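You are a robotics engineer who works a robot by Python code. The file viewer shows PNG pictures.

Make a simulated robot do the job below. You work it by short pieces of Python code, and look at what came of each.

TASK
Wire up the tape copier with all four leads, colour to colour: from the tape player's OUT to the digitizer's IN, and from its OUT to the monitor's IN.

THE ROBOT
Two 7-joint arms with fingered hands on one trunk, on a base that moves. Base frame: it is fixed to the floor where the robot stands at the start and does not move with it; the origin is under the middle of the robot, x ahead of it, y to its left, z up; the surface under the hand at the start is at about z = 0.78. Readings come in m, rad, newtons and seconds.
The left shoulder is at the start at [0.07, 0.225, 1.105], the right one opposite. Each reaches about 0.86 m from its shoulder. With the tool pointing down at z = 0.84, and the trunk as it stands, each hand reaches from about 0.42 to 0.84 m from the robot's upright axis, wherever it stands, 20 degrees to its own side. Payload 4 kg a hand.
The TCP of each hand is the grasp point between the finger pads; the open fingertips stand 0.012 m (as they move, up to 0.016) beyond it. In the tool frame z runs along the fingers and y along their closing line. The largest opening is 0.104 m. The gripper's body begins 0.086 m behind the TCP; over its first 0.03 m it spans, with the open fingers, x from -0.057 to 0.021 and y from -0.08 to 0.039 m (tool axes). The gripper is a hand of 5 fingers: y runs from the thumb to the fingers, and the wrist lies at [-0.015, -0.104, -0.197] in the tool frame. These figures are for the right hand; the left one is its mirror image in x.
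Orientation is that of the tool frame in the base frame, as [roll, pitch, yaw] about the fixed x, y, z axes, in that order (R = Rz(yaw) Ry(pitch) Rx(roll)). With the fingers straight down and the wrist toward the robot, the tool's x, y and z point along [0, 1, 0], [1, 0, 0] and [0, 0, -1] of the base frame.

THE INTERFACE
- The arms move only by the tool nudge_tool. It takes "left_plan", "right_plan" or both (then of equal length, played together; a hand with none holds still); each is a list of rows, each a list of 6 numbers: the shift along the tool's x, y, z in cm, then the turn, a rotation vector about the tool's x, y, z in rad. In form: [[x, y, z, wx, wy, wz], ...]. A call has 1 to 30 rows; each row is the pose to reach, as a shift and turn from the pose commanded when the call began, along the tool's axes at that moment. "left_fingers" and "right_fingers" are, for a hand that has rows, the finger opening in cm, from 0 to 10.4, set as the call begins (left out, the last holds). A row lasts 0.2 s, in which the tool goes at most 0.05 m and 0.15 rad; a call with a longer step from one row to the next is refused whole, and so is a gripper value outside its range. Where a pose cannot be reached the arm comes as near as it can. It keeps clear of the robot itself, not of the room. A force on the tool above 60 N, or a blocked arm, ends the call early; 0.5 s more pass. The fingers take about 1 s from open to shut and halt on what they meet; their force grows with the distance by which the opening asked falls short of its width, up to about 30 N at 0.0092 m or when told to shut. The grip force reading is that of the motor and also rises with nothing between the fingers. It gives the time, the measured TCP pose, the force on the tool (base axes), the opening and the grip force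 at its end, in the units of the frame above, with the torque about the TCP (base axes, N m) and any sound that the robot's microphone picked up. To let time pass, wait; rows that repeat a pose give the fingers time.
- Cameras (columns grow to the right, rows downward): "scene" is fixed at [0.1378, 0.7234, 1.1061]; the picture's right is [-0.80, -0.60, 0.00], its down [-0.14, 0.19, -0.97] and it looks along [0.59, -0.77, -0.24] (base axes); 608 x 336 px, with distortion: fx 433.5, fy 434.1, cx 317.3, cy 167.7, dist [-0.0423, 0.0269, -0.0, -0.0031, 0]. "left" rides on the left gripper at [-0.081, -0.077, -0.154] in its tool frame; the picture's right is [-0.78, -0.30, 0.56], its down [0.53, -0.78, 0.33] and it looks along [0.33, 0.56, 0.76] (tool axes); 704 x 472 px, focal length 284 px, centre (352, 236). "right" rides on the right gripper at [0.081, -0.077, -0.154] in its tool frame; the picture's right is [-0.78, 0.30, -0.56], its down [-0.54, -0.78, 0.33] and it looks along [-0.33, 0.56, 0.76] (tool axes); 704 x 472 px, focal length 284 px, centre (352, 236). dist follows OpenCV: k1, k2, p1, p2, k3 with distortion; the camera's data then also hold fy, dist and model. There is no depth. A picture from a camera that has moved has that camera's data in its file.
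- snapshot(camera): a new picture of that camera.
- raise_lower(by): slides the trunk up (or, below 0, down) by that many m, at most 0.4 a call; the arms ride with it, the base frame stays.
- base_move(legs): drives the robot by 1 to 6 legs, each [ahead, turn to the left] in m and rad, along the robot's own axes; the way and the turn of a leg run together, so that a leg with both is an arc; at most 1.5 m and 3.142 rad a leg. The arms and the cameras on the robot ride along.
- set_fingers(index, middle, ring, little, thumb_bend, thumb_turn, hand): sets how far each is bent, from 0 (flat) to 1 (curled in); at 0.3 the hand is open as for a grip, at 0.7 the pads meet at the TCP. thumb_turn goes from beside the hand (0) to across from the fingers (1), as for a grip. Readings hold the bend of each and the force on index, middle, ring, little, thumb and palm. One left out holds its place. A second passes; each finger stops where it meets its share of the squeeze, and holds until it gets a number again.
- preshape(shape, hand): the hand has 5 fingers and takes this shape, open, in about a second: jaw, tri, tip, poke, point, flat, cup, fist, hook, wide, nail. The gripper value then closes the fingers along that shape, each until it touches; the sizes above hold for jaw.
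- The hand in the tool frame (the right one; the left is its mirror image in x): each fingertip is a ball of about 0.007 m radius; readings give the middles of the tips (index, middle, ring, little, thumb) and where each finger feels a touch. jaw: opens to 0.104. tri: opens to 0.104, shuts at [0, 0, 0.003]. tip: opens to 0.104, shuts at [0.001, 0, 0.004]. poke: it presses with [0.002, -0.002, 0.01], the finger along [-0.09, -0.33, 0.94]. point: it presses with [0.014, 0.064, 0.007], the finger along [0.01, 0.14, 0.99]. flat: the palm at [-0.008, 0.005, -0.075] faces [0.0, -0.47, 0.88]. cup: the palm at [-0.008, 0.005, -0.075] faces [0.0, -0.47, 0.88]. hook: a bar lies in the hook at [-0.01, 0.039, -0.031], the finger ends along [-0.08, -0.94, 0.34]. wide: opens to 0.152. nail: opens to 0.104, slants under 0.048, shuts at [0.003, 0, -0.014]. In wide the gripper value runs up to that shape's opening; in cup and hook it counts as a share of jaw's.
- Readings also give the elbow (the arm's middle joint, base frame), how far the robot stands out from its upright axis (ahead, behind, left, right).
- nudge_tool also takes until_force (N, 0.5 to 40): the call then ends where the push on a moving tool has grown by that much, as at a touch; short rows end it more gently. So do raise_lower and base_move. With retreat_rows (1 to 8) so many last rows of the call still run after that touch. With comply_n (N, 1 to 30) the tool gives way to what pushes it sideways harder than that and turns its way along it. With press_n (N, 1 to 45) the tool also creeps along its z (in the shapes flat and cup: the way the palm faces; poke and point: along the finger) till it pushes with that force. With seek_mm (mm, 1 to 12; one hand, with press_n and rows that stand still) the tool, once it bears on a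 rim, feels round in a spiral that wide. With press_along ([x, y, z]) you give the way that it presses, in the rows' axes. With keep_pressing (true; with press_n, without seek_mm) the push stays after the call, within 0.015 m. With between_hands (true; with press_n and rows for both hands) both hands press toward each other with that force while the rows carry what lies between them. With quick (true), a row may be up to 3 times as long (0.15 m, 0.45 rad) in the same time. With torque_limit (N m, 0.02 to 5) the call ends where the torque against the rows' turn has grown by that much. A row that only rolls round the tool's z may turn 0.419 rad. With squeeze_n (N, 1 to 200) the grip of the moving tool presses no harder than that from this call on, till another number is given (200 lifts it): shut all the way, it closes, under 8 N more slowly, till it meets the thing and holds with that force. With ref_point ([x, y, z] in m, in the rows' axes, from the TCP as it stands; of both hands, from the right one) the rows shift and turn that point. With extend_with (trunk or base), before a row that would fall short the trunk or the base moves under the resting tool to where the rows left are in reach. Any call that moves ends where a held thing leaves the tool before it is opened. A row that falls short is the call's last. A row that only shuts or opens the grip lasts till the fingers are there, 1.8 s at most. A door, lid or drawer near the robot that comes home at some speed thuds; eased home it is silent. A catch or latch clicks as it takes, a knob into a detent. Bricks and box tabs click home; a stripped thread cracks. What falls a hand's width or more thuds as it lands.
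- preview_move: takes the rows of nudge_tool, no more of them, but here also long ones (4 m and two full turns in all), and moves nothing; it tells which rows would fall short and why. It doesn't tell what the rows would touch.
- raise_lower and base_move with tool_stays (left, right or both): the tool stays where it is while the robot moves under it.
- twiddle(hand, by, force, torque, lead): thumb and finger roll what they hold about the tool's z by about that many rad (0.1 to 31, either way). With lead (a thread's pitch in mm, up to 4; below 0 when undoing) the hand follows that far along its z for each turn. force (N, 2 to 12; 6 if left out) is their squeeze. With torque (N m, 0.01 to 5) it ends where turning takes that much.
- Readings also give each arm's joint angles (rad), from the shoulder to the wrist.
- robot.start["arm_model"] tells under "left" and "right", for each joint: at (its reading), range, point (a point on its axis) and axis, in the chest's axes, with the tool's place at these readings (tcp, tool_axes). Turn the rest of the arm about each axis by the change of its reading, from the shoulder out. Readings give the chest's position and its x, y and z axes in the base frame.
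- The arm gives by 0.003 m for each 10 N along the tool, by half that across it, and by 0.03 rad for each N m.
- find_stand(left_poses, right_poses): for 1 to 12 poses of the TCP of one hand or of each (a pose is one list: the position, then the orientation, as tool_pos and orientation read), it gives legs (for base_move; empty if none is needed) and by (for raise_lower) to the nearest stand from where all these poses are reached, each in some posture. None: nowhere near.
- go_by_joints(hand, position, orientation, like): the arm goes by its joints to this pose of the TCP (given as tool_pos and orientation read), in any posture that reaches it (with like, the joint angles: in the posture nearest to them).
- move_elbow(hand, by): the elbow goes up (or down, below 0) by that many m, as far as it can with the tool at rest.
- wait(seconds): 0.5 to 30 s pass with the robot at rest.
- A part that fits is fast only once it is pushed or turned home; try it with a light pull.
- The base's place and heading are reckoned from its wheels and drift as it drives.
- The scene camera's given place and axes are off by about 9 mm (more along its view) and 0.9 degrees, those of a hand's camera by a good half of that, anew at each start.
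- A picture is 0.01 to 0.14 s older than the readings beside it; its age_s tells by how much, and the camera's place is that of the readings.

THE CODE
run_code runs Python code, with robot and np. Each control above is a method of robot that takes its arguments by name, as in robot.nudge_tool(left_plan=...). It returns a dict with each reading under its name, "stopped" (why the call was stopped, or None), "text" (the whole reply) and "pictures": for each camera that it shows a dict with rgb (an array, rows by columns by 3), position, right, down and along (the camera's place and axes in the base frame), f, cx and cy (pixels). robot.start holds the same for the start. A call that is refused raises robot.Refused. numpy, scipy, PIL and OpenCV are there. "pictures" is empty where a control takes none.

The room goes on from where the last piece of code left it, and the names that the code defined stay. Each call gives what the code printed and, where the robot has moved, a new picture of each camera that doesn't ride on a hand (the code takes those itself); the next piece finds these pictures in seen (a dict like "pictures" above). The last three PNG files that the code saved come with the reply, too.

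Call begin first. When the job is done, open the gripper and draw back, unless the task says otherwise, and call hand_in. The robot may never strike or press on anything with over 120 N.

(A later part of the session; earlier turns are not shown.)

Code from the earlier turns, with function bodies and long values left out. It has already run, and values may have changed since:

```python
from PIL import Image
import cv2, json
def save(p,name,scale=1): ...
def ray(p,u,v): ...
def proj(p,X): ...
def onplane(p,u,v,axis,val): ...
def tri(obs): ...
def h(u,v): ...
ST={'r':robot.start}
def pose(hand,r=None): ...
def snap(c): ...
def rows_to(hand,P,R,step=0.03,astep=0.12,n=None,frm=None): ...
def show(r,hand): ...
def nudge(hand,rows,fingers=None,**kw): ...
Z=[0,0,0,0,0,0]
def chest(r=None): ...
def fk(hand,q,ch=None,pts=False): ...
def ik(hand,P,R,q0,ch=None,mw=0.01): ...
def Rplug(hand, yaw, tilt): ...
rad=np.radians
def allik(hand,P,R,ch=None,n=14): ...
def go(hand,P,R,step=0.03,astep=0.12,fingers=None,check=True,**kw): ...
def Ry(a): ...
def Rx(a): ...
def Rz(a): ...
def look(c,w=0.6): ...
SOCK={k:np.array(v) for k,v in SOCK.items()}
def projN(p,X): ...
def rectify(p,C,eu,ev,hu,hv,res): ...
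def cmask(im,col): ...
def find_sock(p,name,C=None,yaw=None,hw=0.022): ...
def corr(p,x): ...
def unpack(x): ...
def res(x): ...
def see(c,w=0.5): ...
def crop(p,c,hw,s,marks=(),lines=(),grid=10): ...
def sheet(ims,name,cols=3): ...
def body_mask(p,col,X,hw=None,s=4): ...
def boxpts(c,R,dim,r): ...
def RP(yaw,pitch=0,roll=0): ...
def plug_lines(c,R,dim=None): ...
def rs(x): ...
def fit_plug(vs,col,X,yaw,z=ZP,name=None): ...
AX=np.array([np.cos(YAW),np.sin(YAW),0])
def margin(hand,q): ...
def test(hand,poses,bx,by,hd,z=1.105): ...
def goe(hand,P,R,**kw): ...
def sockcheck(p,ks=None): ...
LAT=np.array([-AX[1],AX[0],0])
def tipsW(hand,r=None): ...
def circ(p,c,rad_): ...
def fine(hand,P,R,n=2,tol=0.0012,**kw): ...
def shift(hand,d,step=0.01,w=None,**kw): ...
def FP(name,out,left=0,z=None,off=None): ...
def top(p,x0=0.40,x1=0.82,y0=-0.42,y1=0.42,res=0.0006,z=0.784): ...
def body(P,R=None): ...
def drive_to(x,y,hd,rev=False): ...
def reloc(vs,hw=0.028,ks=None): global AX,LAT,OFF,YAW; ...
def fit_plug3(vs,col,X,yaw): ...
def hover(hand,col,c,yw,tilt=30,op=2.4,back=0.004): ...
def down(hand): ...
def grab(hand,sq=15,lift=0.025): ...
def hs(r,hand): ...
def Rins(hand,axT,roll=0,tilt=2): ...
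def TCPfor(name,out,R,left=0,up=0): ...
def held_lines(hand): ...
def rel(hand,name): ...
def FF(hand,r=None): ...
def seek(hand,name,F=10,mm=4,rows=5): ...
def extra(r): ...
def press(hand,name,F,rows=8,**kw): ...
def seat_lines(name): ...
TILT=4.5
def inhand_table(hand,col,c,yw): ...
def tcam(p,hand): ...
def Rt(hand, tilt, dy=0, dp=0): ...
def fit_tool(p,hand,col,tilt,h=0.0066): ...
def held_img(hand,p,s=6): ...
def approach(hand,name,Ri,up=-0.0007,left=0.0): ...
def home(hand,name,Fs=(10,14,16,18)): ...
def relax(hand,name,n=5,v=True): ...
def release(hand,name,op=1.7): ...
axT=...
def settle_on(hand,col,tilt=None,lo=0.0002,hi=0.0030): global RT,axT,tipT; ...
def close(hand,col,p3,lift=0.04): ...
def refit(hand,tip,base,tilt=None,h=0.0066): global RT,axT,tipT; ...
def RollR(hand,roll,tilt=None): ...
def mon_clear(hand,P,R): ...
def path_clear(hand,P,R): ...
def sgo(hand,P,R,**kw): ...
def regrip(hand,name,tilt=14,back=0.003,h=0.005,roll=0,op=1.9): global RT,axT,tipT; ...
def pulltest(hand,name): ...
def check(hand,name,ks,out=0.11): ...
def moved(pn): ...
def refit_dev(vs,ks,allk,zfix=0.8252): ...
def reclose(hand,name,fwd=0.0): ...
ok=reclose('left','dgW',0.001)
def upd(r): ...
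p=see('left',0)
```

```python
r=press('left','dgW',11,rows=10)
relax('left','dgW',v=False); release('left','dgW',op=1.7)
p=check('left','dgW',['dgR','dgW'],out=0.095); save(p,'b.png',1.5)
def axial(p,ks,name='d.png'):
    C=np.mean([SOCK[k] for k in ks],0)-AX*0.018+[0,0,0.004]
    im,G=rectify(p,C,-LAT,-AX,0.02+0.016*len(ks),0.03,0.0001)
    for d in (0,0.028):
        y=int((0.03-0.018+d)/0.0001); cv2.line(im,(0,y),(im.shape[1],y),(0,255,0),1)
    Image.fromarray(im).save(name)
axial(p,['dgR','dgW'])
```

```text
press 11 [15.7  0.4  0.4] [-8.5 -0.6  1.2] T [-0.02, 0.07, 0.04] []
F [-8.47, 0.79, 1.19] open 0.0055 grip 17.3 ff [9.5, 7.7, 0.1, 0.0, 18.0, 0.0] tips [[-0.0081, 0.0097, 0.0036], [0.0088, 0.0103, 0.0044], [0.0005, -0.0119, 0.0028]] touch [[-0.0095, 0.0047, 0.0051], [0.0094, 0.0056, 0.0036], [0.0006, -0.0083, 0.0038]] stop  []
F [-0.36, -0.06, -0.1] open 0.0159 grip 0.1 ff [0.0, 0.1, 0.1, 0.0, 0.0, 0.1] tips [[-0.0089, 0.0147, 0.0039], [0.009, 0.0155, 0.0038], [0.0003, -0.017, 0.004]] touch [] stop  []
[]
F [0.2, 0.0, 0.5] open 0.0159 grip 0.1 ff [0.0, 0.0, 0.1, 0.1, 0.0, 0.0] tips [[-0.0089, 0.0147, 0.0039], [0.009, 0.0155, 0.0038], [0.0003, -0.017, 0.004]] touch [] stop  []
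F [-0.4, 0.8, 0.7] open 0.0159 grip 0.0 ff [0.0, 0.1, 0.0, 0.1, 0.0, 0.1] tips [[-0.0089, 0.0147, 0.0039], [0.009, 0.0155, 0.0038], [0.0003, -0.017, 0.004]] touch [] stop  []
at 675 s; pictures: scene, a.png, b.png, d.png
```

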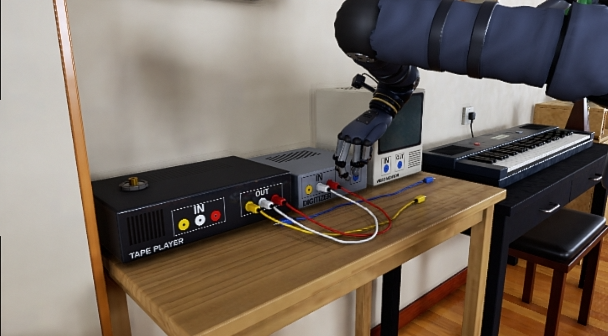

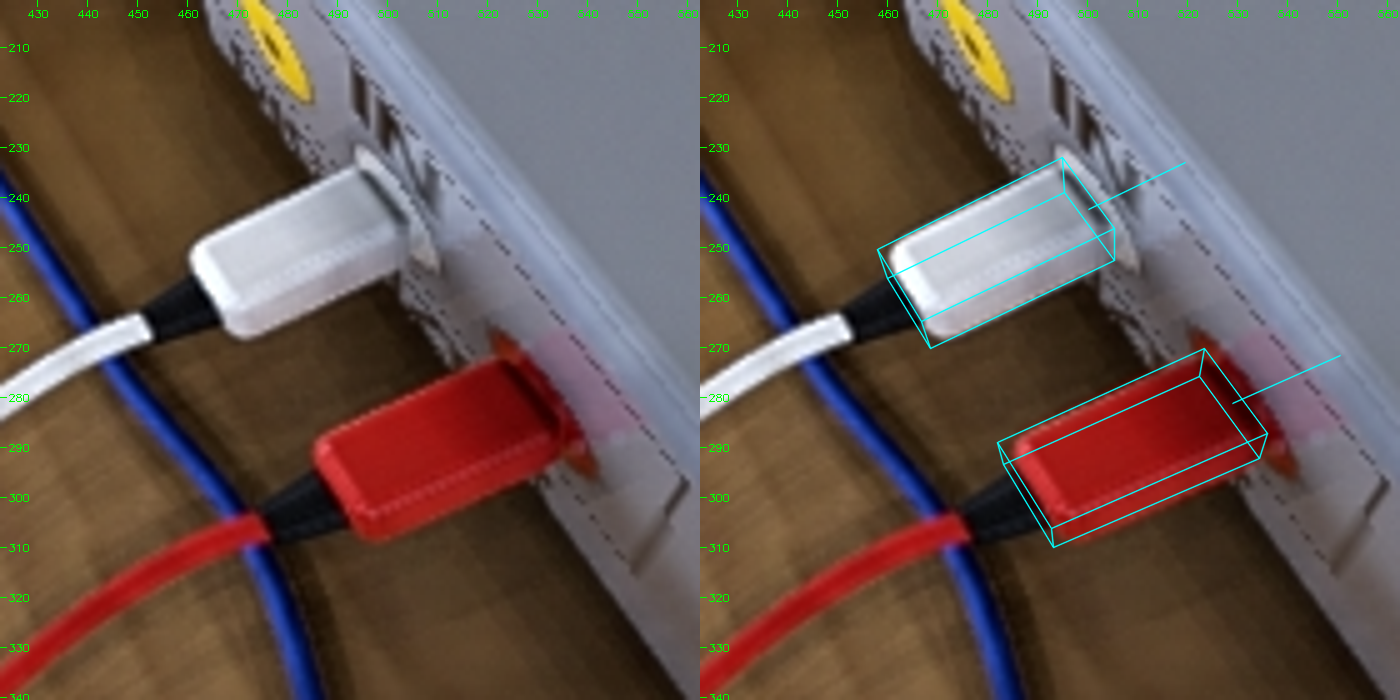

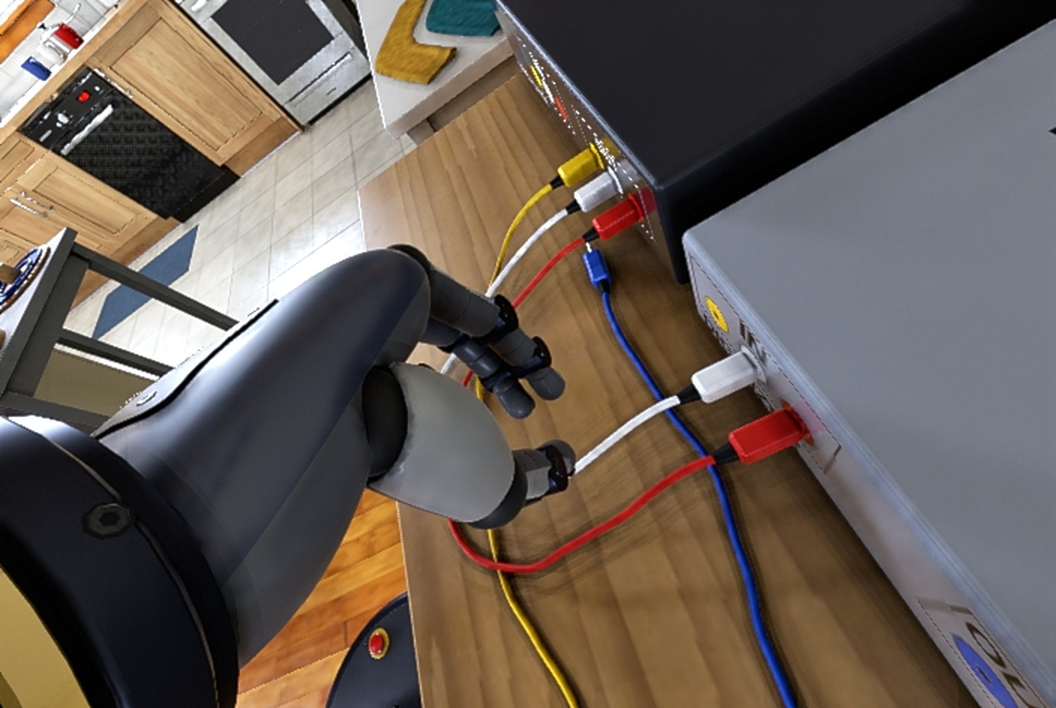

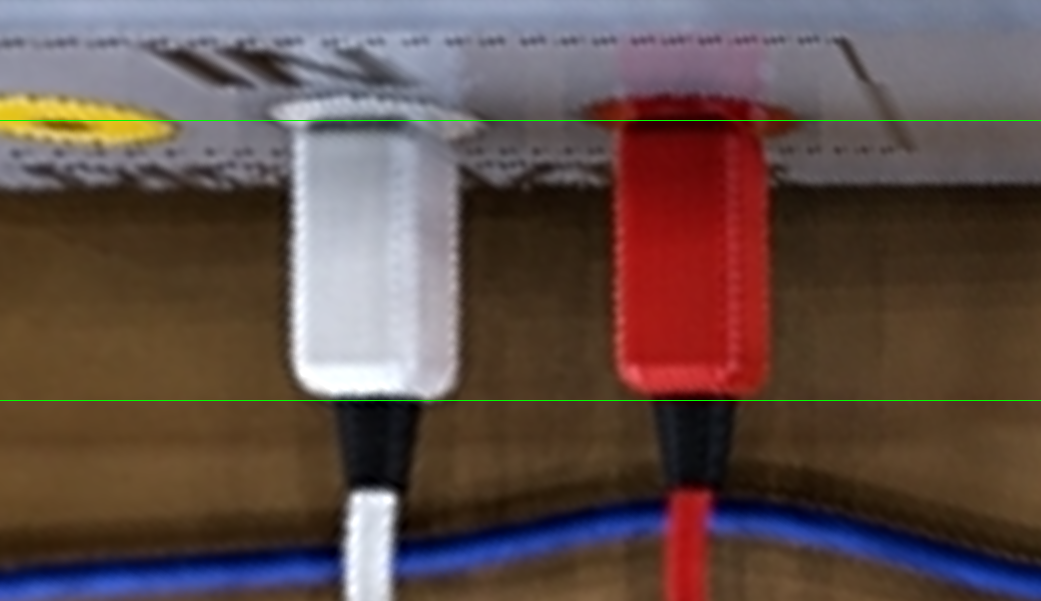

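```python
r=sgo('left',(0.56,-0.12,0.90),Rplug('left',rad(-90),rad(TILT)),fingers=2.4)
c,yw,p1,p2=hover('left','Y',(0.562,-0.2),rad(-97),tilt=TILT,op=2.4,back=0.0)
p3,ok=settle_on('left','Y',lo=0.0008,hi=0.003)
if ok: close('left','Y',p3,lift=0.025)
```

```text
go: left err [ 0.0014  0.0003 -0.0028] 0.008 None
fit [ 0.5607 -0.1997  0.7868] -97.1 0.2
fine [-0.0006 -0.001  -0.0009]
left pos [ 0.5604 -0.1987  0.8079] ori [3.14  0.078 1.444] F [0.3, 0.8, 0.6] open 0.0221 grip 0.0 q [1.677, 0.264, -1.991, 1.887, 0.852, -1.237, 1.937] stopped None
elbow [0.5022, 0.1277, 1.1251]
z [0.5624, -0.1966, 0.7919] touch [None, [0.0119, 0.0167, 0.0116], None, None, None] ff [0.1, 0.5, 0.0, 0.0, 0.0, 0.0] F [0.06, 0.15, 0.75]
  plug ahead/left mm [0.8 0.1] yaw 0.0 fit 0.26
  plug ahead/left mm [ 0.8 -0.3] yaw 0.1 fit 0.29
F [-0.26, -0.32, 1.44] open 0.0235 grip 0.0 ff [0.0, 0.9, 0.0, 0.0, 0.1, 0.0] tips [[-0.0089, 0.0188, 0.0044], [0.0095, 0.0187, 0.0042], [0.0008, -0.0193, 0.0026]] touch [[0.014, 0.0163, 0.0127]] stop  []
F [0.22, -0.49, 0.91] open 0.0089 grip 6.4 ff [3.8, 2.8, 0.1, 0.0, 6.2, 0.0] tips [[-0.0094, 0.0097, 0.0033], [0.0092, 0.01, 0.0021], [0.0006, -0.0132, 0.0037]] touch [[-0.0086, 0.0046, 0.0041], [0.0093, 0.0056, 0.0036], [0.0001, -0.0083, 0.0031]] stop  []
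F [-0.05, -0.02, 0.65] open 0.0057 grip 16.4 ff [8.5, 7.0, 0.0, 0.0, 15.6, 0.1] tips [[-0.0079, 0.0091, 0.0052], [0.0078, 0.0105, 0.0042], [0.0006, -0.0132, 0.0037]] touch [[-0.0078, 0.0051, 0.0042], [0.0089, 0.006, 0.0024], [-0.0001, -0.0083, 0.0035]] stop  []
F [0.2, -0.1, 0.2] open 0.0056 grip 16.2 ff [8.4, 7.0, 0.1, 0.1, 15.4, 0.1] tips [[-0.0079, 0.0091, 0.0052], [0.0078, 0.0105, 0.0042], [0.0006, -0.0132, 0.0037]] touch [[-0.0085, 0.0046, 0.0038], [0.0087, 0.0063, 0.0026], [-0.0003, -0.0082, 0.0028]] stop  []
at 695 s; pictures: scene, a.png, b.png
```

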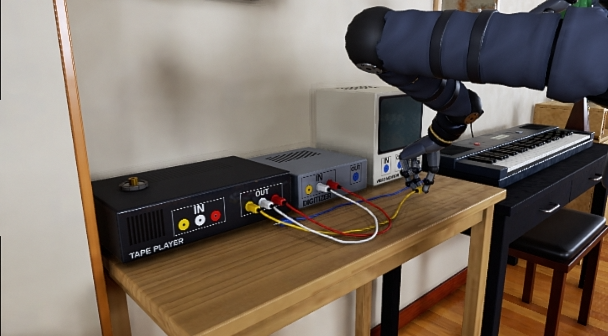

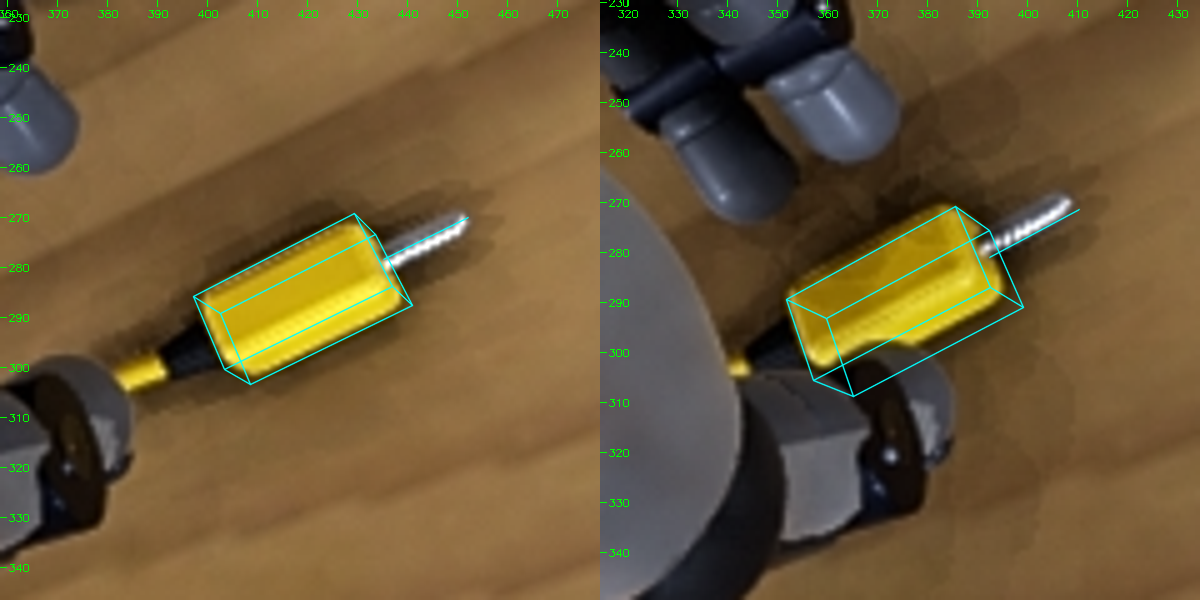

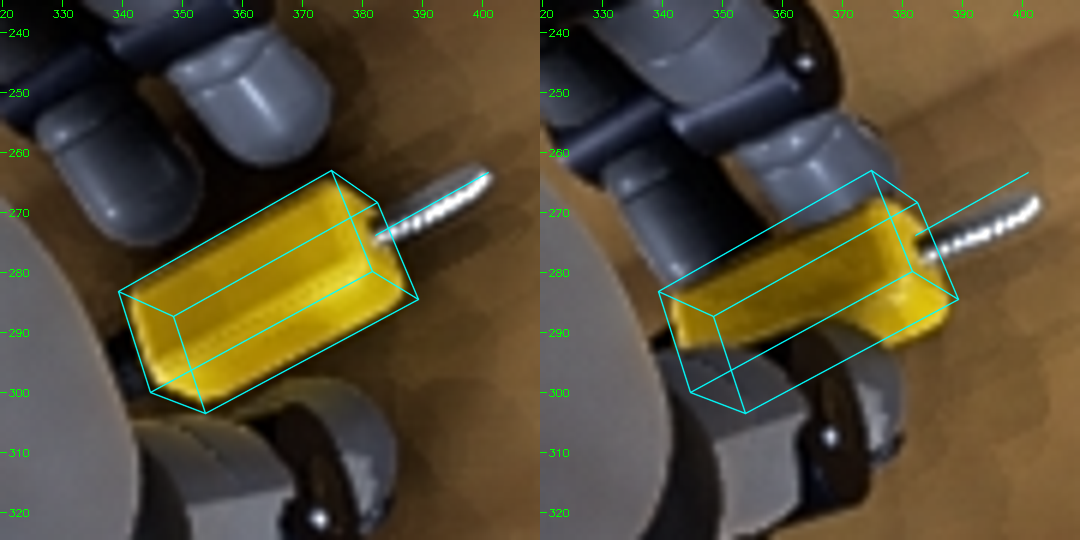

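```python
Rs_=Rplug('left',rad(-100),rad(TILT))
for P in [(0.47,-0.16,0.825),(0.44,-0.05,0.83)]:
    r=go('left',P,Rs_,step=0.008,until_force=3); hs(r,'left'); show(r,'left')
    if r['stopped']: break
for P in [(0.45,0.10,0.83),(0.48,0.25,0.83)]: print(robot.preview_move(left_plan=rows_to('left',P,Rs_))['text'][:200])
p=see('left'); save(p,'a.png',1.5)
```

```text
F [-1.1, -0.7, 0.0] open 0.0058 grip 15.6 ff [9.3, 7.6, 0.0, 0.0, 17.0, 0.0] tips [[-0.0094, 0.0096, 0.0058], [0.0078, 0.0105, 0.0042], [0.0005, -0.0115, 0.0033]] touch [[-0.008, 0.0049, 0.0044], [0.008, 0.0061, 0.0021], [-0.0007, -0.0068, 0.003]] stop  []
left pos [ 0.4684 -0.1613  0.825 ] ori [-3.135  0.082  1.397] F [-1.1, -0.7, 0.0] open 0.0058 grip 15.6 q [1.707, 0.321, -1.993, 2.232, 0.801, -1.401, 2.114] stopped None
PREVIEW: left hand would fall short: row 13, 14, 15 (row 13: joint 4 at its end (1 is at the shoulder); short by 0.004 m and 0.0 rad; the last pose is in reach with the trunk moved by 0.05 m; with extend_with the robot looks for a place from which the rows are in reach)
left fingertips at the last pose, as now bent (base frame): [[0.449, -0.059, 0.826], [0.454, -0.043, 0.826], [0.443, -0.018, 0.894], [0.444, -0.006, 0.898], [0.43, -0.047, 0.828]]
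Traceback (most recent call last):
  File "code80", line 4, in <module>
    r=go('left',P,Rs_,step=0.008,until_force=3); hs(r,'left'); show(r,'left')
  File "code6", line 10, in go
    if check!='warn': raise RuntimeError('short')
                      ^^^^^^^^^^^^^^^^^^^^^^^^^^^
RuntimeError: short
at 700 s; pictures: scene
```

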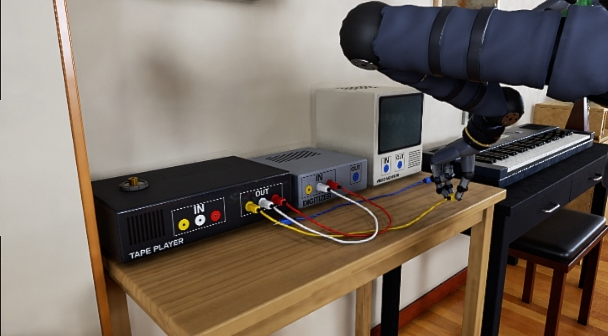

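```python
for P,hd in [((0.48,-0.09,0.83),-65),((0.49,0.0,0.84),-45),((0.51,0.09,0.85),-40)]:
    R=Rplug('left',rad(hd),rad(TILT))
    t=robot.preview_move(left_plan=rows_to('left',P,R))['text']
    if not t.startswith('every'): print(t); break
    r=go('left',P,R,step=0.008,astep=0.05,until_force=3); hs(r,'left'); show(r,'left')
    if r['stopped']: break
p=see('left'); save(p,'a.png',1.5)
pS=see('scene',0); Image.fromarray(crop(pS,(340,210),120,4,grid=0)).save('b.png')
```

```text
F [-0.7, 0.3, 0.5] open 0.0057 grip 16.0 ff [9.0, 7.1, 0.1, 0.0, 16.4, 0.0] tips [[-0.0091, 0.0099, 0.0049], [0.0078, 0.0105, 0.0042], [0.0005, -0.0115, 0.0033]] touch [[-0.0095, 0.0062, 0.0042], [0.009, 0.0054, 0.0034], [-0.0014, -0.0067, 0.0035]] stop  []
left pos [ 0.4806 -0.0898  0.8315] ori [3.139 0.075 2.007] F [-0.7, 0.3, 0.5] open 0.0057 grip 16.0 q [1.67, 0.358, -1.946, 2.255, 1.002, -1.751, 2.567] stopped None
F [-0.7, 0.4, 0.2] open 0.0065 grip 16.1 ff [8.1, 7.8, 0.0, 0.0, 15.9, 0.1] tips [[-0.0093, 0.0087, 0.0047], [0.0092, 0.0112, 0.0037], [0.0008, -0.0124, 0.0031]] touch [[-0.0091, 0.0049, 0.0038], [0.0101, 0.0064, 0.0024], [-0.0001, -0.008, 0.0037]] stop  []
left pos [0.4899 0.0011 0.8389] ori [-3.141  0.08   2.352] F [-0.7, 0.4, 0.2] open 0.0065 grip 16.1 q [1.689, 0.592, -1.953, 2.34, 1.089, -1.838, 2.737] stopped None
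F [-0.6, 0.4, 0.6] open 0.0064 grip 16.2 ff [8.7, 7.5, 0.1, 0.0, 16.2, 0.0] tips [[-0.0093, 0.0087, 0.0047], [0.0081, 0.0094, 0.0042], [0.0008, -0.0124, 0.0031]] touch [[-0.0083, 0.0052, 0.0038], [0.0092, 0.0063, 0.0029], [0.0001, -0.0078, 0.0032]] stop  []
left pos [0.5104 0.092  0.8499] ori [3.137 0.084 2.446] F [-0.6, 0.4, 0.6] open 0.0064 grip 16.2 q [1.758, 0.922, -2.018, 2.4, 1.0, -1.787, 2.566] stopped None
at 712 s; pictures: scene, a.png, b.png
```

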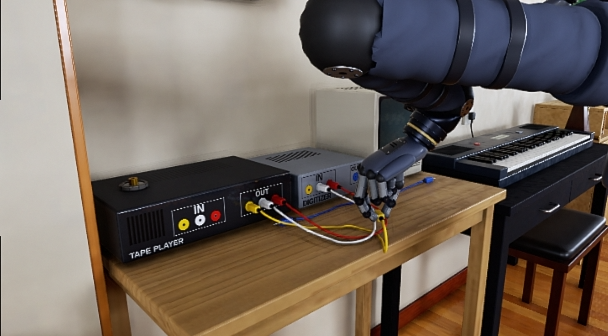

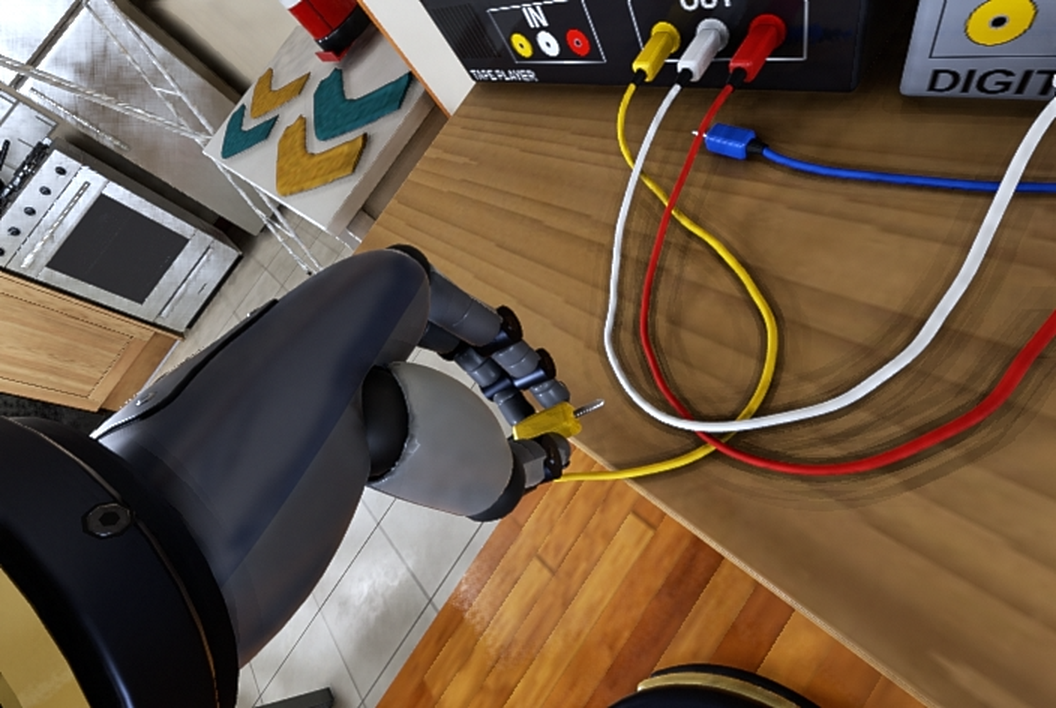

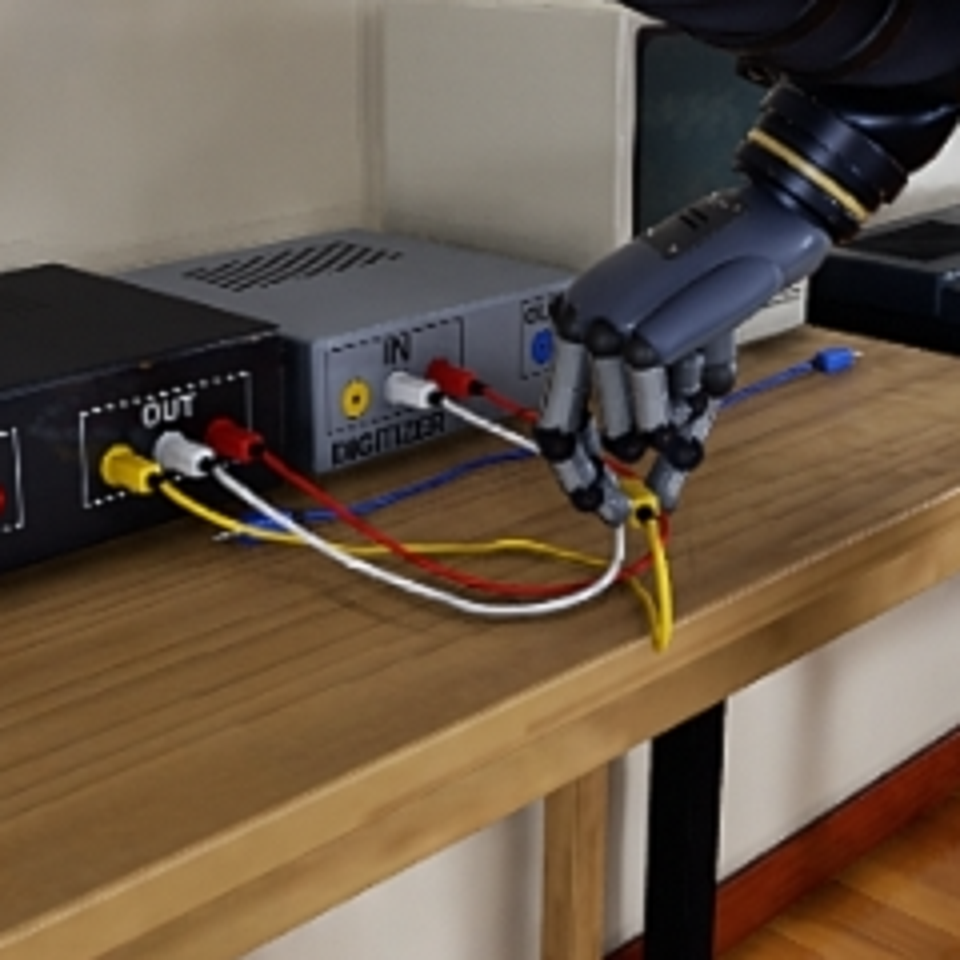

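```python
for P,hd in [((0.53,0.22,0.845),-40),((0.56,0.36,0.845),-35)]:
    R=Rplug('left',rad(hd),rad(TILT))
    t=robot.preview_move(left_plan=rows_to('left',P,R))['text']
    if not t.startswith('every'): print(t); break
    r=go('left',P,R,step=0.008,astep=0.05,until_force=3); hs(r,'left'); show(r,'left')
    if r['stopped']: break
p=see('left'); save(p,'a.png',1.5)
pS=see('scene',0); Image.fromarray(crop(pS,(320,210),120,4,grid=0)).save('b.png')
```

```text
F [-0.5, -0.9, -0.9] open 0.0067 grip 15.6 ff [8.6, 7.6, 0.1, 0.0, 16.0, 0.0] tips [[-0.0093, 0.0087, 0.0047], [0.0081, 0.0094, 0.0042], [0.0008, -0.0124, 0.0031]] touch [[-0.009, 0.005, 0.0033], [0.0106, 0.0057, 0.0031], [0.0004, -0.0079, 0.0027]] stop  []
left pos [0.5307 0.2189 0.8436] ori [-3.139  0.077  2.446] F [-0.5, -0.9, -0.9] open 0.0067 grip 15.6 q [1.859, 1.408, -2.133, 2.363, 0.798, -1.587, 2.1] stopped None
F [-0.3, 0.2, -0.9] open 0.0051 grip 16.0 ff [8.3, 7.1, 0.0, 0.0, 15.5, 0.0] tips [[-0.0093, 0.0082, 0.0044], [0.0083, 0.0095, 0.0042], [0.0008, -0.0124, 0.0031]] touch [[-0.0079, 0.0041, 0.0042], [0.0085, 0.0052, 0.0027], [0.0005, -0.0074, 0.0028]] stop  []
left pos [0.5589 0.3601 0.8474] ori [3.141 0.077 2.524] F [-0.3, 0.2, -0.9] open 0.0051 grip 16.0 q [1.901, 1.702, -2.063, 2.093, 0.798, -1.393, 1.662] stopped None
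at 724 s; pictures: scene, a.png, b.png
```

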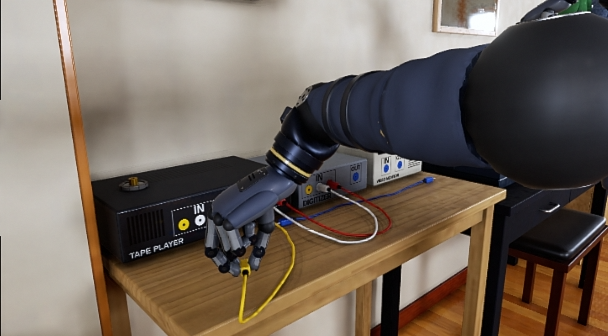

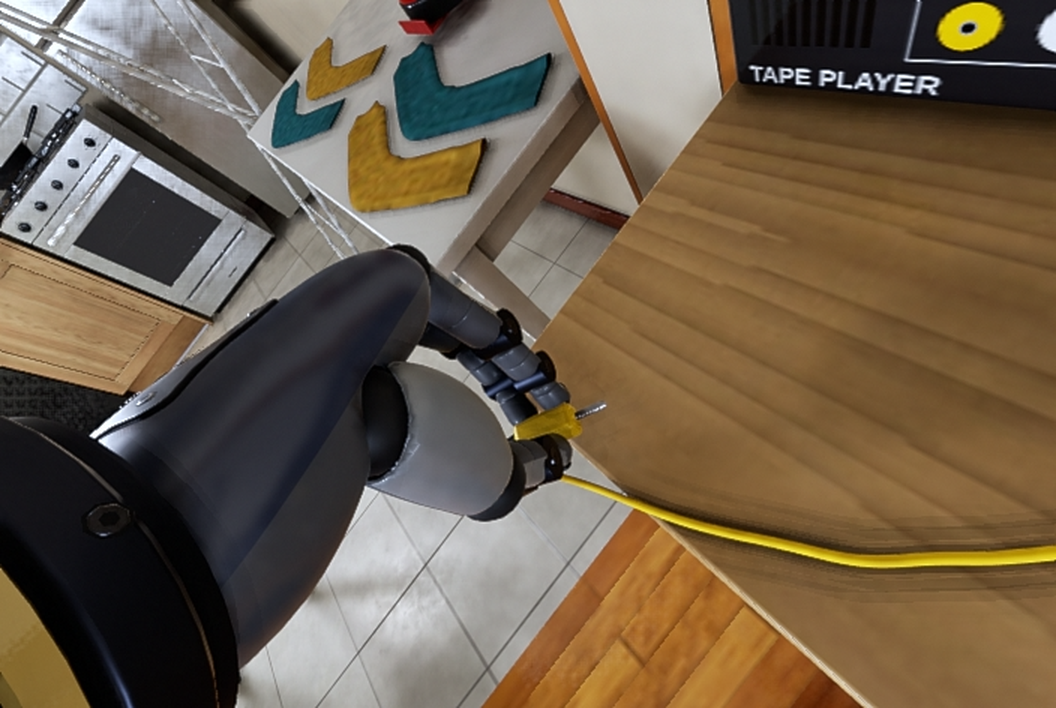

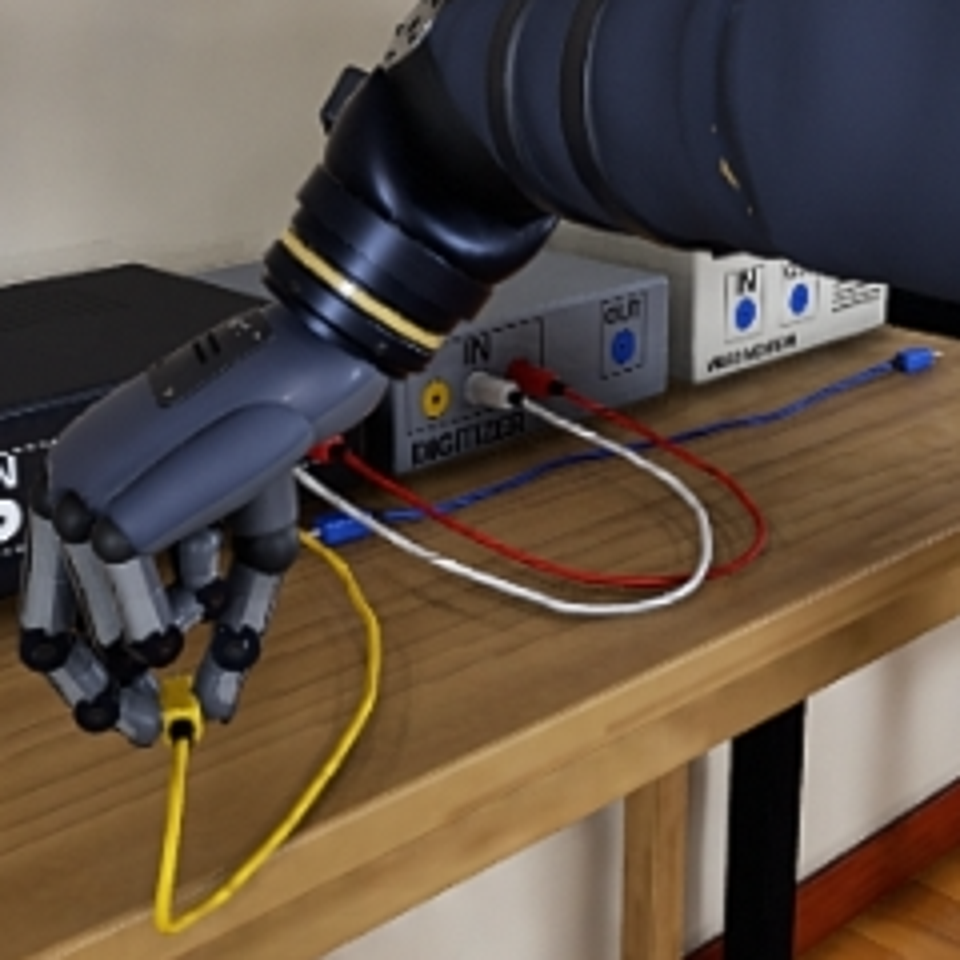

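```python
for P,hd in [((0.56,0.28,0.96),-30),((0.56,0.12,0.98),-30),((0.575,0.01,0.94),-25)]:
    R=Rplug('left',rad(hd),rad(TILT))
    r=sgo('left',P,R,step=0.008,astep=0.05,until_force=3); hs(r,'left')
    if r['stopped']: break
v1=see('left')
r=sgo('left',FP('dgY',0.135,0.0,0.875),Rplug('left',rad(-25),rad(TILT)),step=0.008,astep=0.06); hs(r,'left'); show(r,'left')
v2=see('left')
for p in (v1,v2): sockcheck(p,['dgY','dgB']); print()
sheet([held_img('left',v1),held_img('left',v2)],'a.png',2); save(v2,'b.png',1.5)
```

```text
F [0.6, -0.7, 0.1] open 0.0051 grip 15.7 ff [8.8, 6.9, 0.0, 0.1, 15.7, 0.0] tips [[-0.009, 0.0086, 0.0048], [0.0083, 0.0095, 0.0042], [-0.0004, -0.0124, 0.0035]] touch [[-0.0079, 0.0033, 0.0041], [0.0091, 0.0054, 0.003], [-0.0002, -0.0076, 0.0038]] stop  []
F [-0.5, -0.8, -0.3] open 0.0051 grip 15.6 ff [10.2, 6.0, 0.1, 0.0, 16.1, 0.1] tips [[-0.0097, 0.0086, 0.0054], [0.0083, 0.0095, 0.0042], [-0.0012, -0.0132, 0.0032]] touch [[-0.0085, 0.0038, 0.004], [0.0091, 0.005, 0.0035], [-0.0013, -0.0074, 0.0027]] stop  []
F [-0.9, -0.2, -0.9] open 0.0051 grip 16.0 ff [10.0, 6.1, 0.0, 0.0, 16.0, 0.1] tips [[-0.0097, 0.0086, 0.0054], [0.0083, 0.0095, 0.0042], [-0.0012, -0.0132, 0.0032]] touch [[-0.0095, 0.0039, 0.0044], [0.0092, 0.0039, 0.0046], [-0.0012, -0.0078, 0.0025]] stop  []
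F [0.4, 0.0, -0.1] open 0.0051 grip 16.3 ff [10.1, 5.9, 0.0, 0.0, 16.0, 0.0] tips [[-0.0097, 0.0086, 0.0054], [0.0083, 0.0095, 0.0042], [-0.0012, -0.0132, 0.0032]] touch [[-0.0097, 0.0038, 0.0037], [0.0093, 0.0048, 0.0044], [-0.0008, -0.008, 0.0031]] stop  []
left pos [0.6073 0.0144 0.8743] ori [-3.139  0.079  2.704] F [0.4, 0.0, -0.1] open 0.0051 grip 16.3 q [1.908, 0.515, -2.091, 1.88, 1.367, -1.679, 2.644] stopped None
dgY D 19.8 offset mm (left,up) 1.2 -1.2

dgY D 19.7 offset mm (left,up) -1.1 0.5
at 746 s; pictures: scene, a.png, b.png
```

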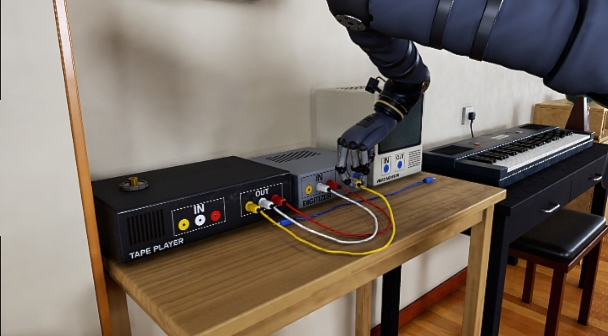

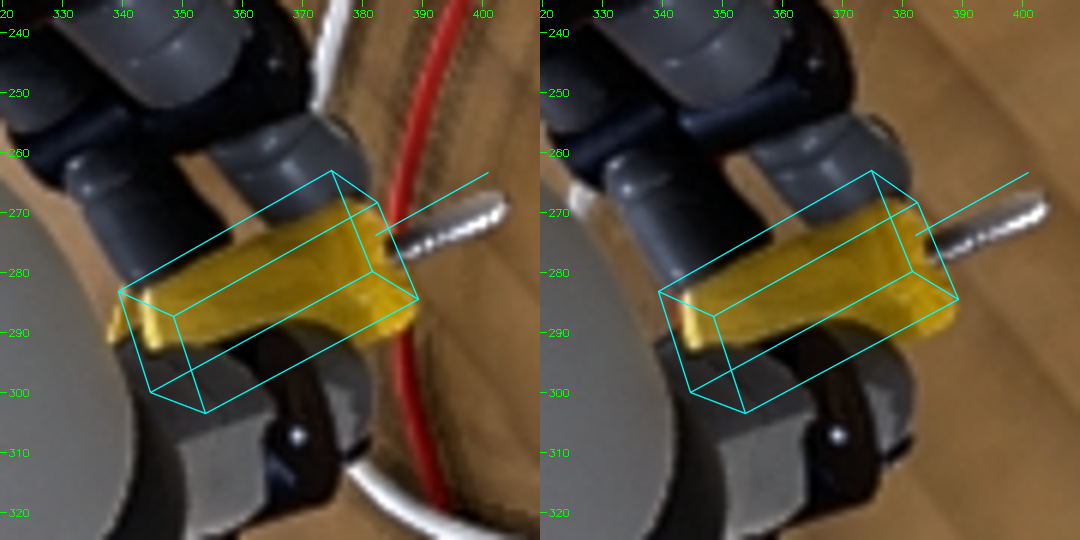

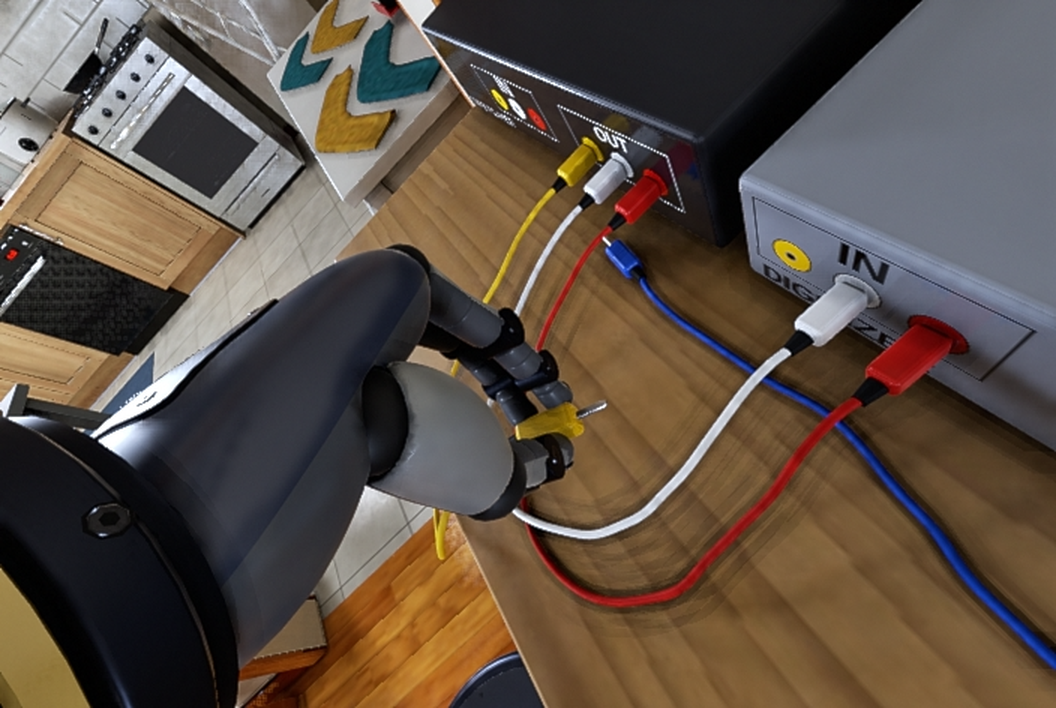

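```python
refit('left',(404.3,268.3),(384.2,276.3))
Ri=Rins('left',axT,roll=-4,tilt=TILT)
sgo('left',TCPfor('dgY',0.08,Ri,up=0.02,left=0.004),Ri,step=0.006,astep=0.05,until_force=5)
v3=see('left'); sockcheck(v3,['dgY'])
sgo('left',TCPfor('dgY',0.04,Ri,up=0.004,left=0.002),Ri,step=0.006,until_force=5)
v4=see('left'); sheet([held_img('left',v3),held_img('left',v4)],'a.png',2)
approach('left','dgY',Ri,up=-0.0005,left=0.0008)
r=nudge('left',[Z]*2,squeeze_n=19)
r=press('left','dgY',7,rows=8)
ok=False
if rel('left','dgY')[0]>5.5:
    ok=home('left','dgY',(11,13)); print(ok)
```

```text
refit [ 1.6 -0.6] -7.9 [-0.01  0.1  -0.03 -0.19 -0.28] [-0.0288 -0.0044  0.0089]
approach [array([-10.9,   1.1,  -1.2]), array([-9.2,  0.3, -3. ]), array([-8.1,  2.5, -3. ])] [-0.2 -0.2 -0.2]
touch [ 3.6  0.1 -1.8] [-2.1  0.1 -1.1] True []
F [-2.05, 0.46, -1.09] open 0.0057 grip 16.3 ff [10.7, 6.5, 0.0, 0.0, 16.7, 0.0] tips [[-0.0095, 0.0084, 0.003], [0.0083, 0.0095, 0.0042], [0.0, -0.0126, 0.0034]] touch [[-0.0085, 0.0048, 0.0041], [0.0095, 0.0057, 0.0037], [-0.0013, -0.008, 0.0031]] stop  []
press 7 [ 8.1 -0.3 -1.1] [-3.4  0.1 -0.1] T [0.04, 0.02, -0.01] []
F [-3.29, 0.67, -0.09] open 0.0057 grip 19.0 ff [10.3, 9.1, 0.1, 0.0, 18.7, 0.0] tips [[-0.0085, 0.0088, 0.0047], [0.0081, 0.0114, 0.0029], [0.0007, -0.0122, 0.0033]] touch [[-0.008, 0.0052, 0.0041], [0.0075, 0.006, 0.0027], [0.0, -0.0068, 0.0033]] stop  []
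press 11 [11.8  0.4 -1.4] [-8.2  0.9 -0.2] T [0.0, 0.06, 0.0] []
F [-7.96, 2.23, -0.18] open 0.0057 grip 18.9 ff [10.4, 9.8, 0.1, 0.0, 18.9, 0.0] tips [[-0.0085, 0.0088, 0.0047], [0.0072, 0.0111, 0.0041], [0.0007, -0.0122, 0.0033]] touch [[-0.008, 0.005, 0.0039], [0.0078, 0.0074, 0.0028], [-0.0006, -0.0066, 0.0028]] stop  []
press 13 [11.7  0.4 -1.3] [-11.5   1.3  -0.2] T [-0.02, 0.04, 0.01] []
F [-11.14, 3.23, -0.15] open 0.0057 grip 18.7 ff [10.7, 9.7, 0.0, 0.0, 18.6, 0.1] tips [[-0.0085, 0.0088, 0.0047], [0.0072, 0.0111, 0.0041], [0.0007, -0.0122, 0.0033]] touch [[-0.0079, 0.0049, 0.0037], [0.0077, 0.0074, 0.003], [0.0003, -0.0066, 0.0033]] stop  []
False
at 770 s; pictures: scene, a.png
```

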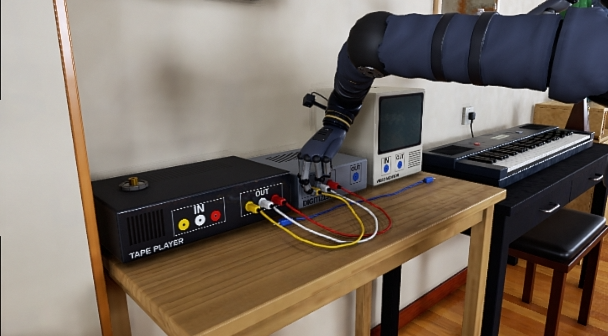

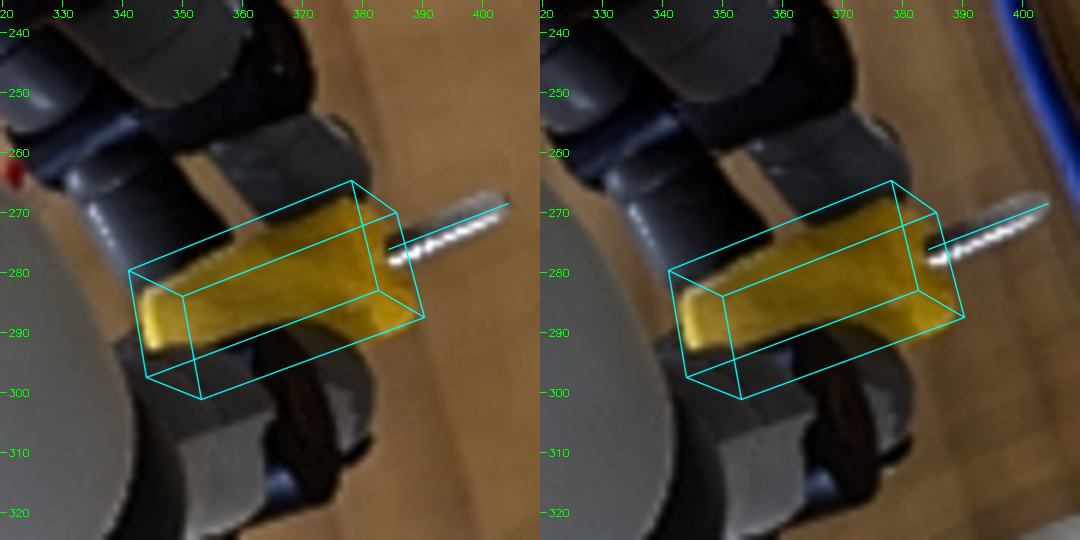

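```python
ok=home('left','dgY',(14.5,16)); print(ok); upd(robot.wait(seconds=.5)); print(rel('left','dgY'),FF('left'))
```

```text
>>> heard: snap at 772.2
press 14.5 [15.8 -0.1 -1.4] [-11.8   0.8  -0.7] T [0.02, 0.03, -0.02] ['heard: snap']
F [-11.48, 2.8, -0.72] open 0.0057 grip 18.7 ff [11.5, 9.8, 0.0, 0.0, 19.0, 0.0] tips [[-0.0085, 0.0088, 0.0047], [0.0079, 0.0109, 0.0037], [-0.0004, -0.012, 0.0032]] touch [[-0.0083, 0.0054, 0.0042], [0.0082, 0.0068, 0.0022], [0.0006, -0.0076, 0.0026]] stop  ['heard: snap']
True
[15.9 -0.1 -1.4] [-13.6   0.6  -1.1]
at 773 s; pictures: scene
```

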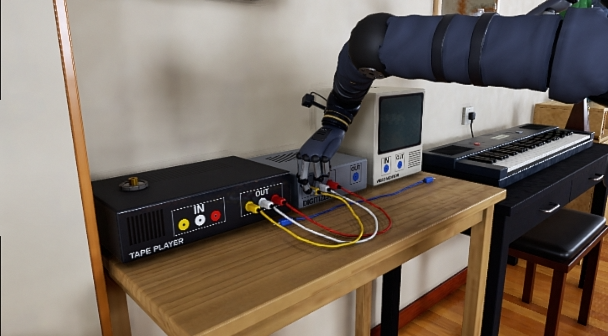

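```python
relax('left','dgY',v=False); print(rel('left','dgY')); pulltest('left','dgY'); release('left','dgY',op=1.6)
p=check('left','dgY',['dgR','dgW','dgY'],out=0.095); axial(p,['dgR','dgW','dgY'])
r=sgo('left',(0.58,-0.15,0.92),Rplug('left',rad(-95),rad(TILT)),fingers=2.4)
pw=see('left'); Image.fromarray(top(pw,y0=-0.5,y1=0.25)).save('c.png'); sockcheck(pw,['dgB','moB'])
```

```text
[13.8  0.  -1.7]
  pull [13.9 -0.4 -1.4] [3.9 0.2 0.7] []
F [0.72, -0.18, 0.17] open 0.0182 grip 0.0 ff [0.0, 0.0, 0.0, 0.1, 0.1, 0.1] tips [[-0.0089, 0.0164, 0.0042], [0.0075, 0.0158, 0.0024], [-0.0008, -0.0155, 0.0033]] touch [] stop  []
[]
F [0.9, 0.2, -0.1] open 0.0172 grip 0.1 ff [0.0, 0.0, 0.0, 0.1, 0.0, 0.1] tips [[-0.0084, 0.0153, 0.0032], [0.0078, 0.0155, 0.0042], [-0.0008, -0.0155, 0.0033]] touch [] stop  []
F [-1.3, 0.0, 0.1] open 0.0172 grip 0.0 ff [0.1, 0.0, 0.0, 0.0, 0.0, 0.0] tips [[-0.0084, 0.0153, 0.0032], [0.0078, 0.0155, 0.0042], [-0.0002, -0.0154, 0.0034]] touch [] stop  []
dgB D 20.7 offset mm (left,up) -2.3 -0.5
moB D 19.6 offset mm (left,up) -2.0 0.5
at 791 s; pictures: scene, a.png, d.png, c.png
```

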